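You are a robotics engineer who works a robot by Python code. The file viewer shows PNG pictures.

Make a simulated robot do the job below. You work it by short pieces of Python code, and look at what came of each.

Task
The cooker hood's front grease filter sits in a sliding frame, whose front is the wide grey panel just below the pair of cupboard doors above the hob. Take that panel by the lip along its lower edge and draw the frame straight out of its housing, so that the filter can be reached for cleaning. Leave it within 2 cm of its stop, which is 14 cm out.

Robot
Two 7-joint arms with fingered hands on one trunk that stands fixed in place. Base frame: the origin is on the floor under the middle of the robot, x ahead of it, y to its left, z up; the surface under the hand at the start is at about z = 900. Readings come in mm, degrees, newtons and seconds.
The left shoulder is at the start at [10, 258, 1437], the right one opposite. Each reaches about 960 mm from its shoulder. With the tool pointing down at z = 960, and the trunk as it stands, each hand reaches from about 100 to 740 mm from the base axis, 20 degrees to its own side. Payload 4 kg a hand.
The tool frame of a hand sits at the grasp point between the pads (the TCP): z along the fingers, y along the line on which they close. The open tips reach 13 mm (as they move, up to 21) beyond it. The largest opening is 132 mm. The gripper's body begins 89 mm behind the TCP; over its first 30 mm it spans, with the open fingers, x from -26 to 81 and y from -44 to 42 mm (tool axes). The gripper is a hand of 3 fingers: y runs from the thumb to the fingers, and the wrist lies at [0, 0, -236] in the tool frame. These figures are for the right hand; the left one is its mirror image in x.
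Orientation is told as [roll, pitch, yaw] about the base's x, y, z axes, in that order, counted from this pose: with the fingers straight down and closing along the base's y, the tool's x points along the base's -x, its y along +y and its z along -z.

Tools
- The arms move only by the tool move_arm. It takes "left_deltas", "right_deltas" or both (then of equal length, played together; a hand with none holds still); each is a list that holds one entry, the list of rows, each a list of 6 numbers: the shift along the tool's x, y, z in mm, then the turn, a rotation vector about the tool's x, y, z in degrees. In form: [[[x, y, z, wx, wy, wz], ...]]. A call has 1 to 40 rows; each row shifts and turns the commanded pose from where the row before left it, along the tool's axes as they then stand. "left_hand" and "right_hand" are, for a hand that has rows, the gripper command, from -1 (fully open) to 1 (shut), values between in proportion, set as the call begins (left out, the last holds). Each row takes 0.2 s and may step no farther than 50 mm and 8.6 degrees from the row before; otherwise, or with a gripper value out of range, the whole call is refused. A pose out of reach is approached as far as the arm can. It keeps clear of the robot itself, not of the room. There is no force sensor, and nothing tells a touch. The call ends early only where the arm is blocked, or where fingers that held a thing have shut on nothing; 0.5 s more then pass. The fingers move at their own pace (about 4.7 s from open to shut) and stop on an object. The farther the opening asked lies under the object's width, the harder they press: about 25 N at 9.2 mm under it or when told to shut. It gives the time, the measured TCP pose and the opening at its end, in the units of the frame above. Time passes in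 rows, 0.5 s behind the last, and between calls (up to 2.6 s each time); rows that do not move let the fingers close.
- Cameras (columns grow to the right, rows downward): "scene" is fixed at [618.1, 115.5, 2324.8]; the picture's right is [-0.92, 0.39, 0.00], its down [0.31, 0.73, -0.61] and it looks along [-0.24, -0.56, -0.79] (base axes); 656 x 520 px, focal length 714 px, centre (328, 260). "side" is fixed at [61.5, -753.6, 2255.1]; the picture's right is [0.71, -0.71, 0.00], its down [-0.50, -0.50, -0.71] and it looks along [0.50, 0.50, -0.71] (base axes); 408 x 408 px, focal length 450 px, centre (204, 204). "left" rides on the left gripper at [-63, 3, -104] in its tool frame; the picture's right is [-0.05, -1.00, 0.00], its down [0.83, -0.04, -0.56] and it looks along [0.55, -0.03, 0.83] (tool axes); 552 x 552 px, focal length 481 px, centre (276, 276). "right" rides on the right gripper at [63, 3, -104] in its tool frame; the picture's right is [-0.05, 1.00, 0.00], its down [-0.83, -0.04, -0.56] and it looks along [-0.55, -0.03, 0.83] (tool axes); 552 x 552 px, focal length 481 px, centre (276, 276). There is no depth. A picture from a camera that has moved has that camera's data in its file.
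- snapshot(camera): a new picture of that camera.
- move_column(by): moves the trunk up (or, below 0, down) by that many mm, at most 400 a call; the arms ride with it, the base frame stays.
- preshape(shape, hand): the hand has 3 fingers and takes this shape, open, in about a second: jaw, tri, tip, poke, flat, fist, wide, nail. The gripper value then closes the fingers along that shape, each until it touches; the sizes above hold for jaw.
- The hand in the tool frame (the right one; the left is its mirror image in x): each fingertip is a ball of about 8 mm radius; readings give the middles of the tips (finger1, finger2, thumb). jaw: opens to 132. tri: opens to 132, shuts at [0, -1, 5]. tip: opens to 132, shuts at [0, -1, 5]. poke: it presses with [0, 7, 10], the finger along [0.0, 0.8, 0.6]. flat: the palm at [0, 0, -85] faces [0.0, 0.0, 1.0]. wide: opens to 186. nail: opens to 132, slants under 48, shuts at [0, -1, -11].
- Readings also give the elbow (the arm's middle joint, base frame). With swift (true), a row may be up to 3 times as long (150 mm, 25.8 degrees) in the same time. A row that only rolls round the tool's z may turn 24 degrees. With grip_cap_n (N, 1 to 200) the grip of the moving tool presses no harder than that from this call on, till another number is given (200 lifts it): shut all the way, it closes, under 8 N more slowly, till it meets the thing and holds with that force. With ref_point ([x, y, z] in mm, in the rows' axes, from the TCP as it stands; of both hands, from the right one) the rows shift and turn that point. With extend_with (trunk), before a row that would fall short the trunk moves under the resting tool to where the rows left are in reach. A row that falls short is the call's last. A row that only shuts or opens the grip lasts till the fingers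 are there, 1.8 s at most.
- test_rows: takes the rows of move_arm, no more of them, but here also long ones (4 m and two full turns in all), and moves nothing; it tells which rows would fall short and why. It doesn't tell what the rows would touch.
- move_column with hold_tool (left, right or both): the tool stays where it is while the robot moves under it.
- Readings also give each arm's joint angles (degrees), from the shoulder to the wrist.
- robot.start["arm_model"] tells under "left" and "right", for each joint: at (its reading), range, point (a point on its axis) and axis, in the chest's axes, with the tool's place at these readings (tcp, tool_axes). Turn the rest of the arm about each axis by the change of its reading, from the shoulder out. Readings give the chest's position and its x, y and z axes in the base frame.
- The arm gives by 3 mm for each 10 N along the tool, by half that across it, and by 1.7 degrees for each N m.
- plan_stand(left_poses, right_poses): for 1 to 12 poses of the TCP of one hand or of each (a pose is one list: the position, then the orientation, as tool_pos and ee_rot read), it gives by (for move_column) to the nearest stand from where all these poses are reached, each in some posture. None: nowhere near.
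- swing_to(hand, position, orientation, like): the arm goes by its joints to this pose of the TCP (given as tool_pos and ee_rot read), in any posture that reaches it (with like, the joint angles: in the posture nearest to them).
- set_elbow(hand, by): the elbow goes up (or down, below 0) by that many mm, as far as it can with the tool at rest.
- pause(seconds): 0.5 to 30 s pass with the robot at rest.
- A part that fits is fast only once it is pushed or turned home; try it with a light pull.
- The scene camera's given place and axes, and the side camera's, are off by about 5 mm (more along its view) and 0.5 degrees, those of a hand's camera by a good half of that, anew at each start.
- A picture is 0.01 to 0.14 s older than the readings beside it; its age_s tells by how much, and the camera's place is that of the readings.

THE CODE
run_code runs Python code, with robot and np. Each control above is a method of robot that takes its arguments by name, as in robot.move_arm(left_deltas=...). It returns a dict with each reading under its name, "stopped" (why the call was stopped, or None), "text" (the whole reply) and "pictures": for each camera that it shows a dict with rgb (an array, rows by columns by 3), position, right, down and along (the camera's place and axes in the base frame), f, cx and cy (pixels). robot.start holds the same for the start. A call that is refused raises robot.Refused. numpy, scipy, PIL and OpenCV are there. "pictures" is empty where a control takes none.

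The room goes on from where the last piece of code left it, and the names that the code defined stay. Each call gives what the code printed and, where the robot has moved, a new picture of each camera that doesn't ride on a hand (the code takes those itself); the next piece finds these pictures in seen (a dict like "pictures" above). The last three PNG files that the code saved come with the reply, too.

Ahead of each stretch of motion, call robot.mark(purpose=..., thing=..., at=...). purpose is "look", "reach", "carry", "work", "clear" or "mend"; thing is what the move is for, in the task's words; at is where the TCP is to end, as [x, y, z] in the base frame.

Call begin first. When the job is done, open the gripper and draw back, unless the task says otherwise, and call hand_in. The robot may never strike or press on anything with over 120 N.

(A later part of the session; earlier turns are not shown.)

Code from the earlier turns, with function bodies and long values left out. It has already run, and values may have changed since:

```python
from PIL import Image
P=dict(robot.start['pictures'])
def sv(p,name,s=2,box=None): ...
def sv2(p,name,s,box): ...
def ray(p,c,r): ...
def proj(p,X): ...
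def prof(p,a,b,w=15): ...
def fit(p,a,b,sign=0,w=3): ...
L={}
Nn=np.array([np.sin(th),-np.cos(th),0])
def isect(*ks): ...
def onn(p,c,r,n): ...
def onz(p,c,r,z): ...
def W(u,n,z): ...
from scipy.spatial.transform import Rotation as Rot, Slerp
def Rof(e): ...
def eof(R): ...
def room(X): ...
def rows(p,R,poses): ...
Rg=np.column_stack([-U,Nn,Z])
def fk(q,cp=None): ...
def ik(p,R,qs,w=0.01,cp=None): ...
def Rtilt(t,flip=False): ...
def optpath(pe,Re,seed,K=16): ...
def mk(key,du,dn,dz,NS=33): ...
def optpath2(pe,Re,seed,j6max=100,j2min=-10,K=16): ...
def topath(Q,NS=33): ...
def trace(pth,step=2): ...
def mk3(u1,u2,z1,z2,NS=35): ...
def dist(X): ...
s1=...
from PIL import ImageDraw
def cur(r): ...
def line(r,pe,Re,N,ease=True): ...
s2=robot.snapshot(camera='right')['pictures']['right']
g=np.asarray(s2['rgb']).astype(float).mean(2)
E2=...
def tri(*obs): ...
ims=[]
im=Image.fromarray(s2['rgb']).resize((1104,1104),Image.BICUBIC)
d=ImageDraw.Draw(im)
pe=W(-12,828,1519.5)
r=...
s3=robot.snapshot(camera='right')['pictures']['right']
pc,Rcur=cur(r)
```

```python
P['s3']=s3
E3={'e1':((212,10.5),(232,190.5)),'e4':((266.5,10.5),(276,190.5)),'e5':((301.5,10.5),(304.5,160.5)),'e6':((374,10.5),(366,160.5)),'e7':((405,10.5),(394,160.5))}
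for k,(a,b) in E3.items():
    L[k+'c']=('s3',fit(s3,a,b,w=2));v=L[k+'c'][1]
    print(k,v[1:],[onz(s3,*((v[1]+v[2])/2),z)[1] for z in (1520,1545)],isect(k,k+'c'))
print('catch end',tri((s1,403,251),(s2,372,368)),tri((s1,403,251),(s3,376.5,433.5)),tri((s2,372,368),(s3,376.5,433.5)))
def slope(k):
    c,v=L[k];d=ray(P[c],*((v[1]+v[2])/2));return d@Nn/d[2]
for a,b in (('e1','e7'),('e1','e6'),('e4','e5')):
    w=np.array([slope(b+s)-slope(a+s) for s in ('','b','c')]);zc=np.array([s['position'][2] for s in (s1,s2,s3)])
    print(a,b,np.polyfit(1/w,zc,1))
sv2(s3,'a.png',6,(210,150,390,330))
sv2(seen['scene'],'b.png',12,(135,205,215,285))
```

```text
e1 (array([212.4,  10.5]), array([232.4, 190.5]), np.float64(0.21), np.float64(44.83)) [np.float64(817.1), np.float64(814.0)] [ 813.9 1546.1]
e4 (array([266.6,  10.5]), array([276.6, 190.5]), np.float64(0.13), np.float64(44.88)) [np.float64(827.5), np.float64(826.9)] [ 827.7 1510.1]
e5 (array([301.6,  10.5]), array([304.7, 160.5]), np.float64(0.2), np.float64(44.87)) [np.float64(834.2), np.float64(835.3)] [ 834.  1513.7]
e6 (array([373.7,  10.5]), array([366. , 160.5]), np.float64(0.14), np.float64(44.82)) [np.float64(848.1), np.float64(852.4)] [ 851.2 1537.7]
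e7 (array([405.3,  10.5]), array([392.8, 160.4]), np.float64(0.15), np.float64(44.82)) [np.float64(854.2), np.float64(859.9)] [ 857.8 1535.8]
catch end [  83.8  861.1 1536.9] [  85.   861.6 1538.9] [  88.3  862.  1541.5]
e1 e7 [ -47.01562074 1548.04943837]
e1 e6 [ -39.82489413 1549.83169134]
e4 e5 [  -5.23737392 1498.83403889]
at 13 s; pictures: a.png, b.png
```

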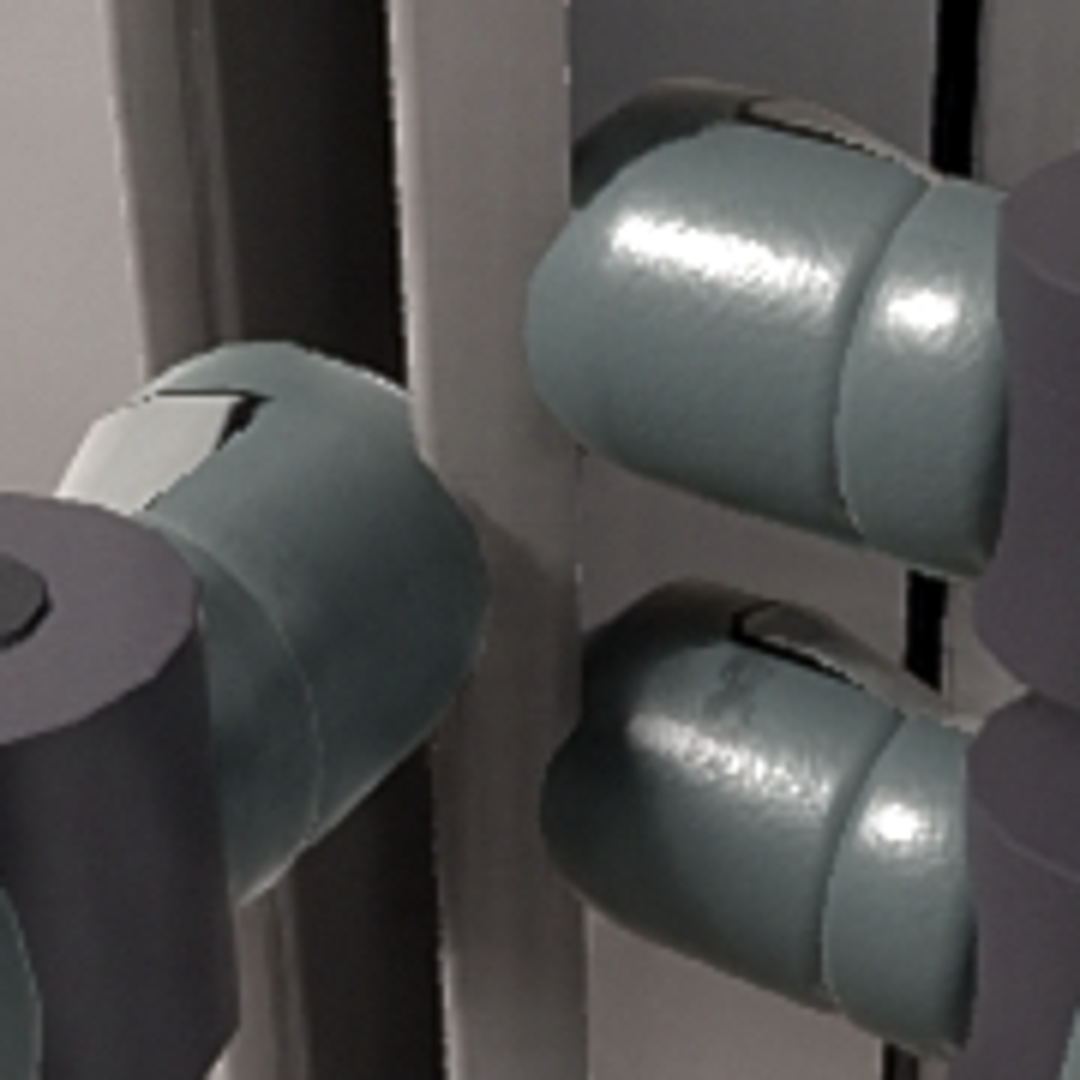

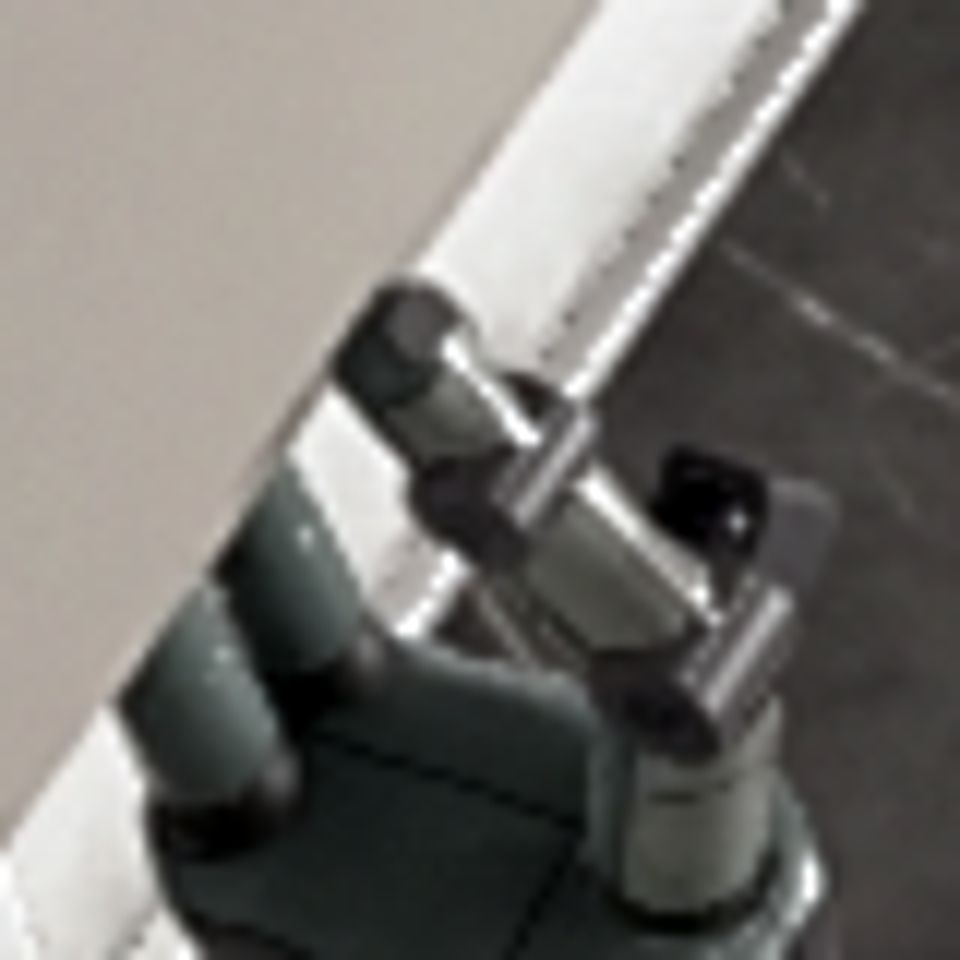

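```python
pc,Rcur=cur(r);pe=pc+W(0,1,10)
robot.mark(purpose='mend',thing='lip along the lower edge of the grey panel',at=[float(x) for x in pe])
r=robot.move_arm(right_deltas=[[[0]*6,[0]*6]+line(r,pe,None,2)],right_hand=0.78);print(room(r['right_tool_pos']),r['stopped'],r['right_fingertips'])
if not r['stopped']:
    r=robot.move_arm(right_deltas=[[[0]*6]],right_hand=1);print(r['text'])
s4=robot.snapshot(camera='right')['pictures']['right'];sv2(s4,'a.png',4,(170,110,430,370));print(room(r['right_tool_pos']))
```

```text
[ -12.4  829.4 1527. ] None [[12.4, 15.3, 5.5], [-12.0, 14.5, 4.3], [0.3, -15.9, 4.4]]
time_s: 16.9
left_tool_pos: [340.3, -23.5, 1708.3]
left_ee_rot: [0.0, 0.0, 0.0]
left_opening: 132.1
left_shape: jaw
left_fingertips: [[-11.8, 74.6, 5.3], [11.5, 73.7, 5.1], [0.2, -74.4, 3.7]]
left_joint angles: [165.8, -2.0, -137.9, 52.5, -8.9, 115.2, -52.3]
left_elbow: [117.4, 226.1, 1757.4]
right_tool_pos: [577.4, -593.7, 1528.0]
right_ee_rot: [179.9, -0.1, 44.9]
right_opening: 0.8
right_shape: jaw
right_fingertips: [[12.2, 7.8, 4.2], [-11.7, 7.4, 5.0], [-0.2, -10.4, 3.9]]
right_joint angles: [53.2, 12.5, 31.4, 48.3, -18.0, 80.4, 167.0]
right_elbow: [289.1, -347.3, 1260.1]
right joints allow a turn about the tool's z of: [10.0, -350.0]
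trunk travel left (down, up): [-462.0, 0.0]
chest position: [-26.6, -1.9, 1435.8]
chest axes: [[1.0, 0.0, -0.0025], [0.0, 1.0, 0.0016], [0.0025, -0.0016, 1.0]]
[ -11.5  828.1 1528. ]
at 17 s; pictures: scene, side, a.png
```

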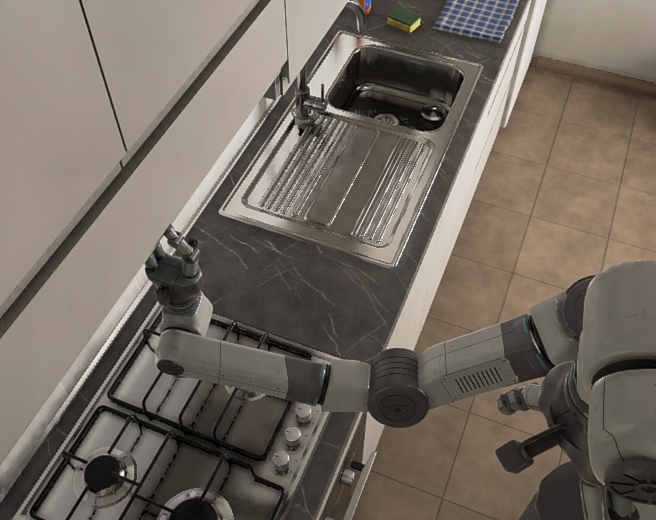

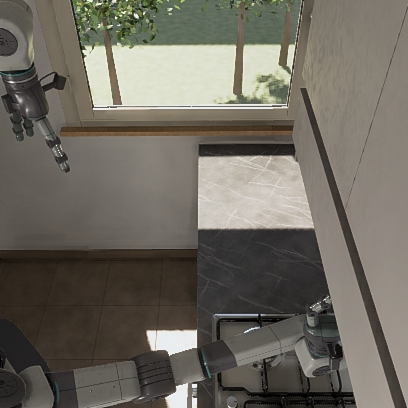

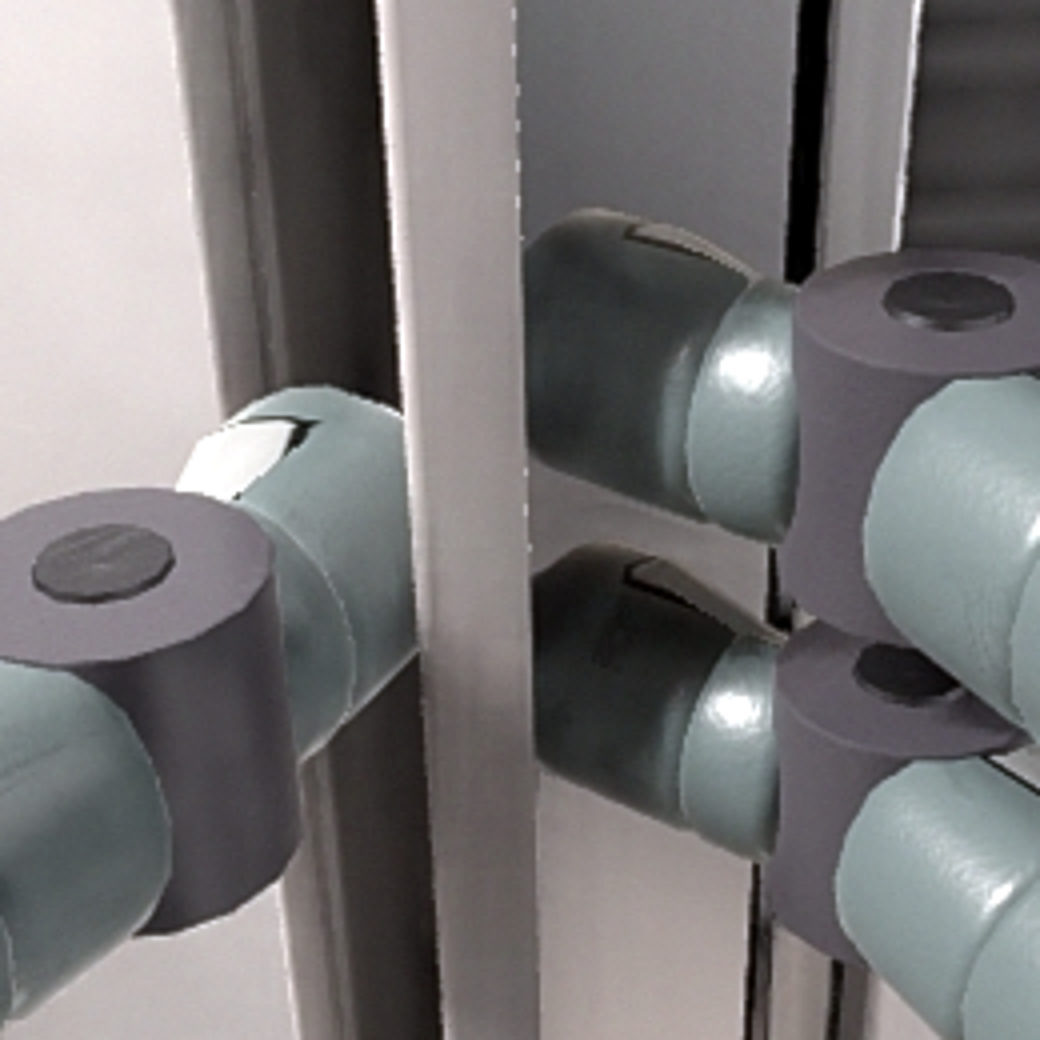

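```python
pg,Rcur=cur(r)
steps=np.array([2,4,6,8]+[10]*10+[7,5,4.]);print(steps.sum())
pe=pg-steps.sum()*Nn
robot.mark(purpose='work',thing='sliding frame of the grease filter',at=[float(x) for x in pe])
r=robot.move_arm(right_deltas=[rows(pg,Rcur,[(pg-d*Nn,Rcur) for d in np.cumsum(steps)])]);print(r['text'])
s5=robot.snapshot(camera='right')['pictures']['right'];sv(s5,'a.png',2);print(room(r['right_tool_pos']))
```

```text
136.0
time_s: 20.6
left_tool_pos: [340.3, -23.1, 1706.5]
left_ee_rot: [0.0, 0.1, 0.0]
left_opening: 132.1
left_shape: jaw
left_fingertips: [[-11.8, 74.6, 5.3], [11.5, 73.7, 5.1], [0.2, -74.4, 3.7]]
left_joint angles: [165.8, -1.9, -137.9, 52.6, -8.9, 115.1, -52.3]
left_elbow: [115.9, 226.8, 1759.5]
right_tool_pos: [482.7, -500.3, 1528.9]
right_ee_rot: [-179.7, 0.2, 45.1]
right_opening: 0.7
right_shape: jaw
right_fingertips: [[12.3, 9.1, 4.8], [-11.6, 10.1, 5.2], [0.6, -8.8, 4.4]]
right_joint angles: [25.9, 6.9, 19.7, 91.6, -3.1, 61.7, 157.1]
right_elbow: [183.5, -309.0, 1144.7]
right joints allow a turn about the tool's z of: [60.0, -320.0]
trunk travel left (down, up): [-462.0, 0.0]
chest position: [-25.5, -2.7, 1436.6]
chest axes: [[1.0, 0.0001, -0.0031], [-0.0001, 1.0, 0.0021], [0.0031, -0.0021, 1.0]]
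[ -12.4  695.1 1528.9]
at 21 s; pictures: scene, side, a.png
```

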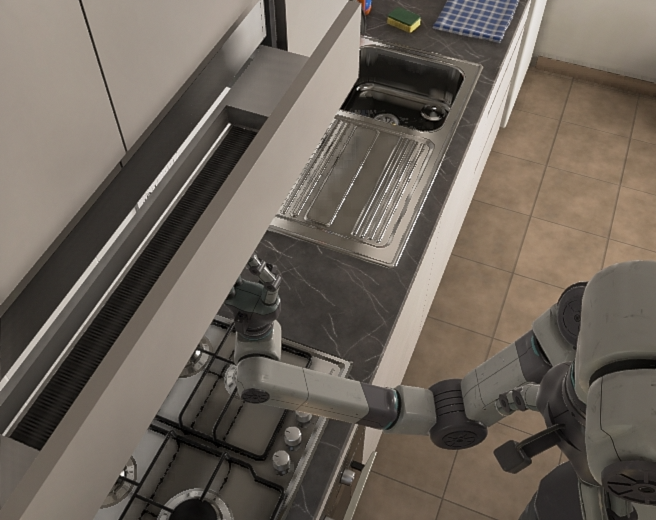

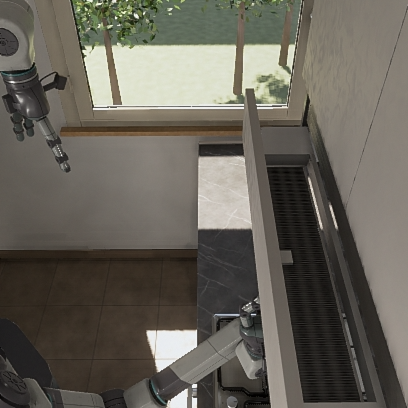

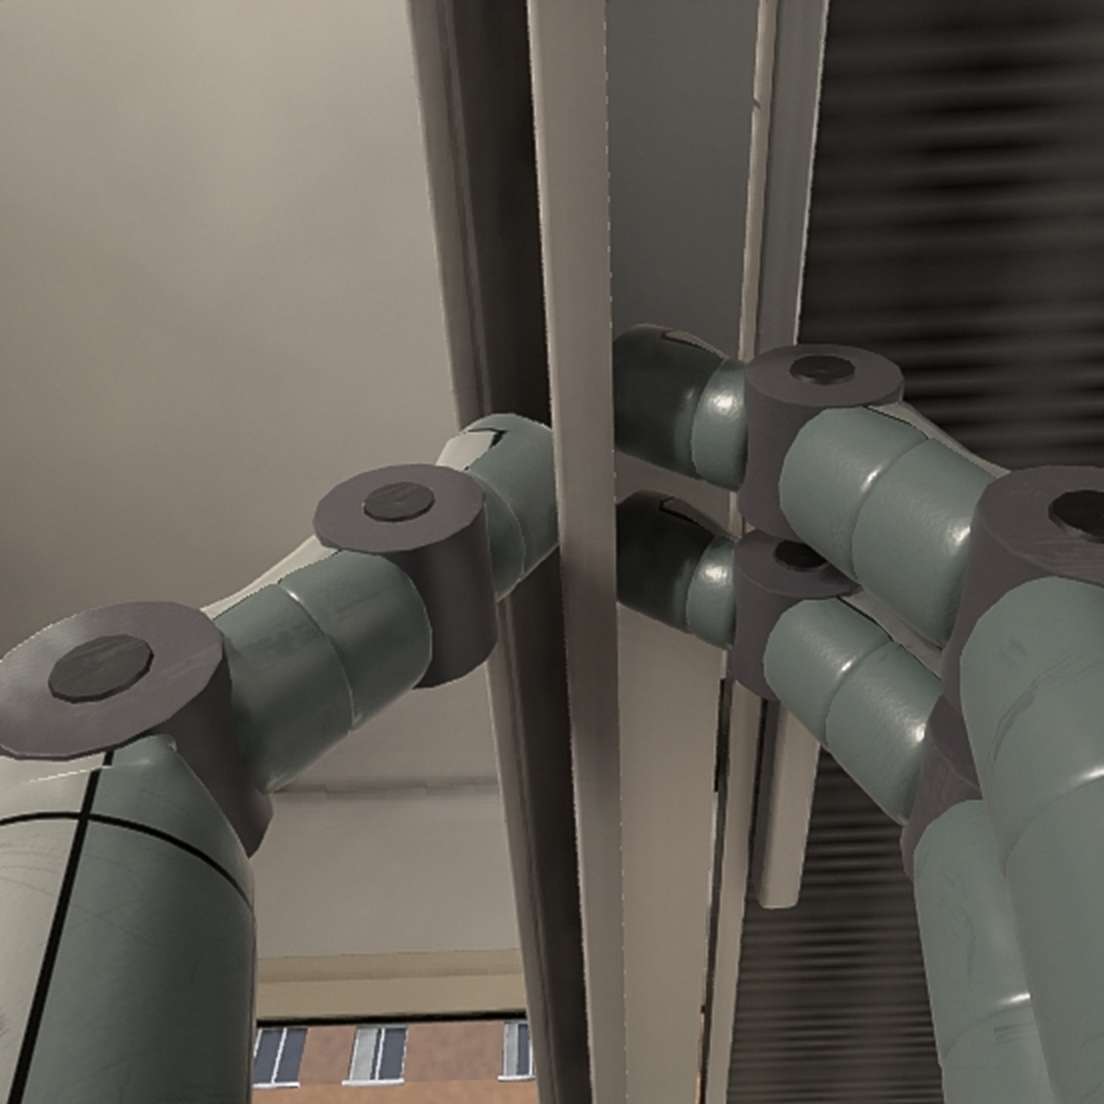

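```python
def travel():
    for c,k,us in (('scene','sc_topfront',(-350,150)),('side','sd_topfront',(-250,430))):
        v=L[k][1];n0=onz(P[c],*((v[1]+v[2])/2),1690.4)[1];p=seen[c]
        a,b=[proj(p,W(u,n0-132,1690.4)) for u in us]
        f=fit(p,a,b,w=4);print(c,f[1:],'travel',round(n0-onz(p,*((f[1]+f[2])/2),1690.4)[1],1))
travel()
print(onz(seen['side'],245.5,88.5,1690))
sv2(seen['side'],'a.png',8,(225,70,325,150))
```

```text
scene (array([345.7,  26.3]), array([180.2, 276.3]), np.float64(0.1), np.float64(44.61)) travel 132.6
side (array([284.8, 386.1]), array([246.6,  96.9]), np.float64(0.11), np.float64(45.12)) travel 131.2
[ 468.   677.5 1690. ]
at 21 s; pictures: a.png
```

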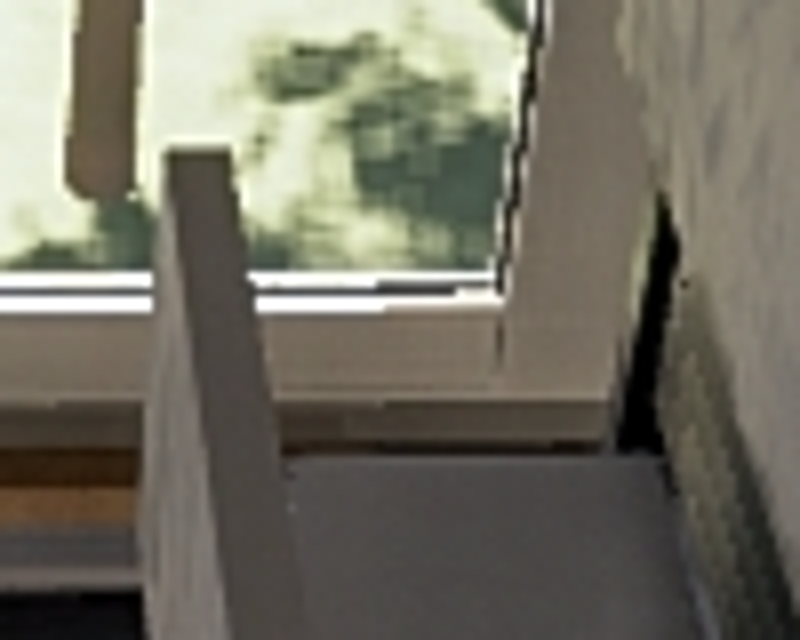

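```python
pc,Rcur=cur(r)
offs=[(0,0),(0,0),(0,0),(0,-5),(0,-15),(0,-30),(-4,-48),(-12,-66),(-24,-82),(-38,-94),(-50,-101),(-56,-104)]
pts=[(pc+W(0,a,b),Rcur) for a,b in offs];rw=rows(pc,Rcur,pts)
t=robot.test_rows(right_deltas=[rw])['text'];print(t)
if t.startswith('every row'):
    robot.mark(purpose='clear',thing='lip along the lower edge of the grey panel',at=[float(x) for x in pts[-1][0]])
    r=robot.move_arm(right_deltas=[rw],right_hand=-1);print(r['text'])
    s6=robot.snapshot(camera='right')['pictures']['right'];sv(s6,'a.png',2)
```

```text
every row is in reach
right fingertips at the last pose, as now bent (base frame): [[441.0, -474.0, 1429.0], [458.0, -457.0, 1429.0], [436.0, -453.0, 1428.0]]
time_s: 25.5
left_tool_pos: [340.9, -22.2, 1707.6]
left_ee_rot: [0.0, 0.1, 0.0]
left_opening: 132.1
left_shape: jaw
left_fingertips: [[-11.8, 74.6, 5.3], [11.5, 73.7, 5.1], [0.2, -74.4, 3.7]]
left_joint angles: [165.5, -2.2, -138.0, 52.0, -8.9, 115.3, -52.4]
left_elbow: [115.3, 224.6, 1757.7]
right_tool_pos: [442.5, -460.4, 1425.2]
right_ee_rot: [179.9, 0.2, 44.9]
right_opening: 132.1
right_shape: jaw
right_fingertips: [[11.8, 73.3, 5.1], [-11.6, 74.0, 4.4], [0.1, -75.8, 4.4]]
right_joint angles: [13.5, 1.0, 19.1, 93.7, -3.8, 73.3, 154.9]
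right_elbow: [114.5, -273.4, 1114.0]
right joints allow a turn about the tool's z of: [60.0, -80.0]
trunk travel left (down, up): [-462.0, 0.0]
chest position: [-28.0, -1.1, 1435.0]
chest axes: [[1.0, 0.0, -0.0019], [0.0, 1.0, 0.0011], [0.0019, -0.0011, 1.0]]
at 25 s; pictures: scene, side, a.png
```

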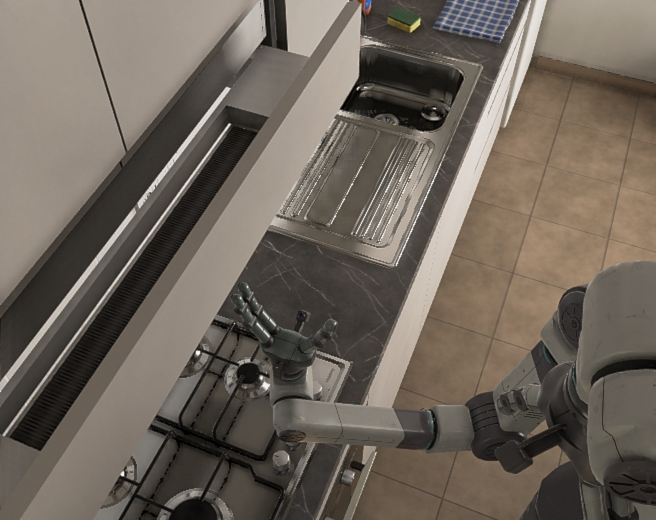

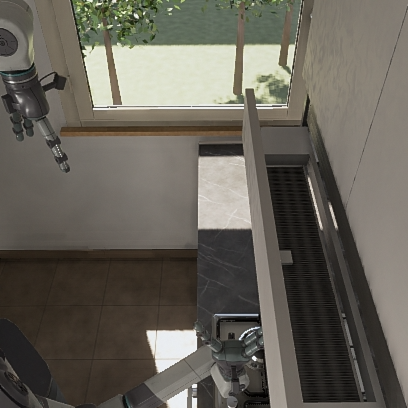

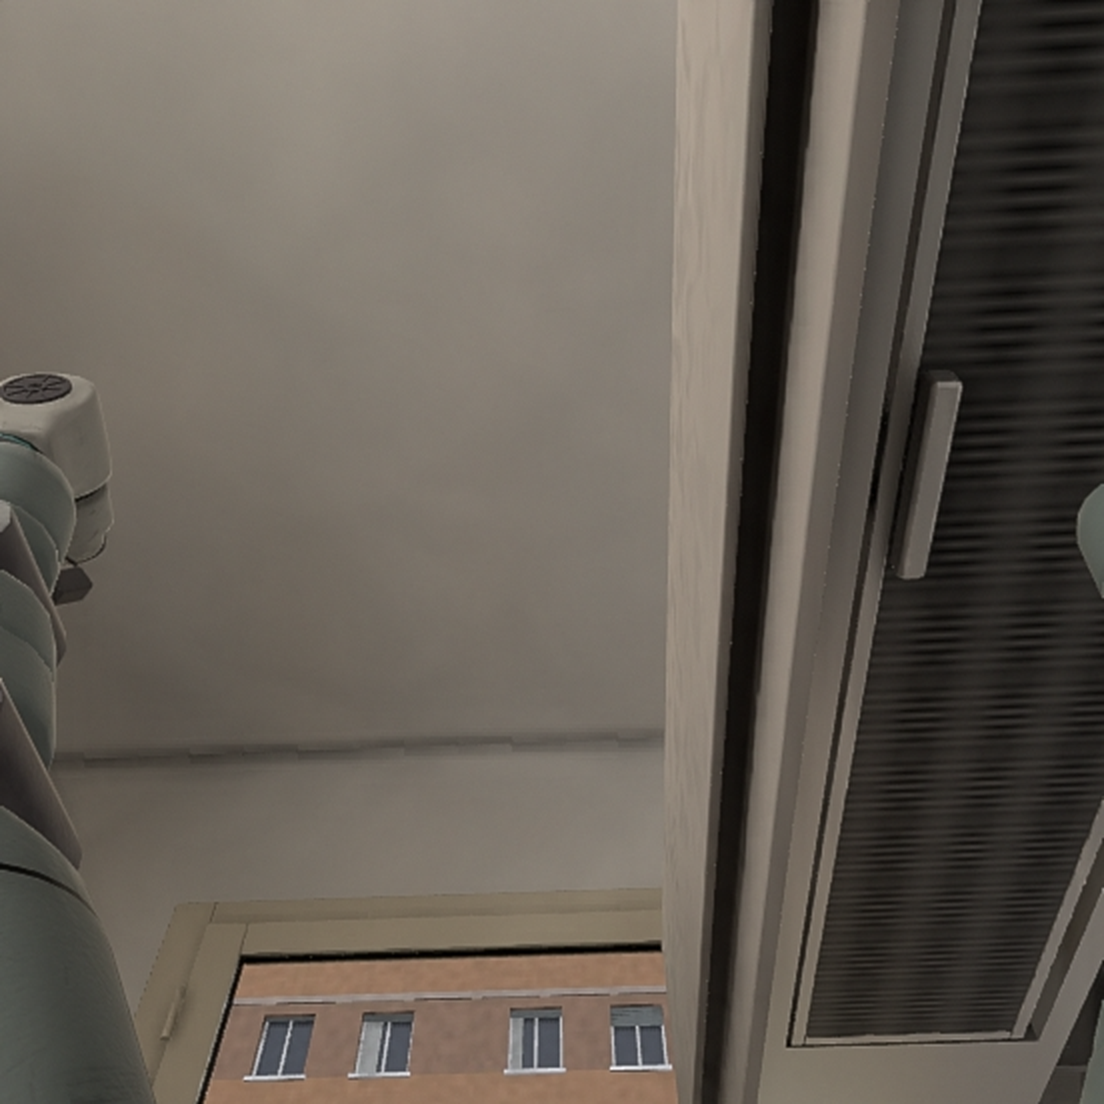

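```python
travel()
```

```text
scene (array([345.8,  26.4]), array([180.5, 276.4]), np.float64(0.11), np.float64(44.62)) travel 132.9
side (array([284.4, 386.1]), array([246.4,  96.9]), np.float64(0.1), np.float64(45.13)) travel 131.7
at 25 s; pictures: none, as the robot has not moved
```

Request:
hand_in()

```text
Handed in.
```

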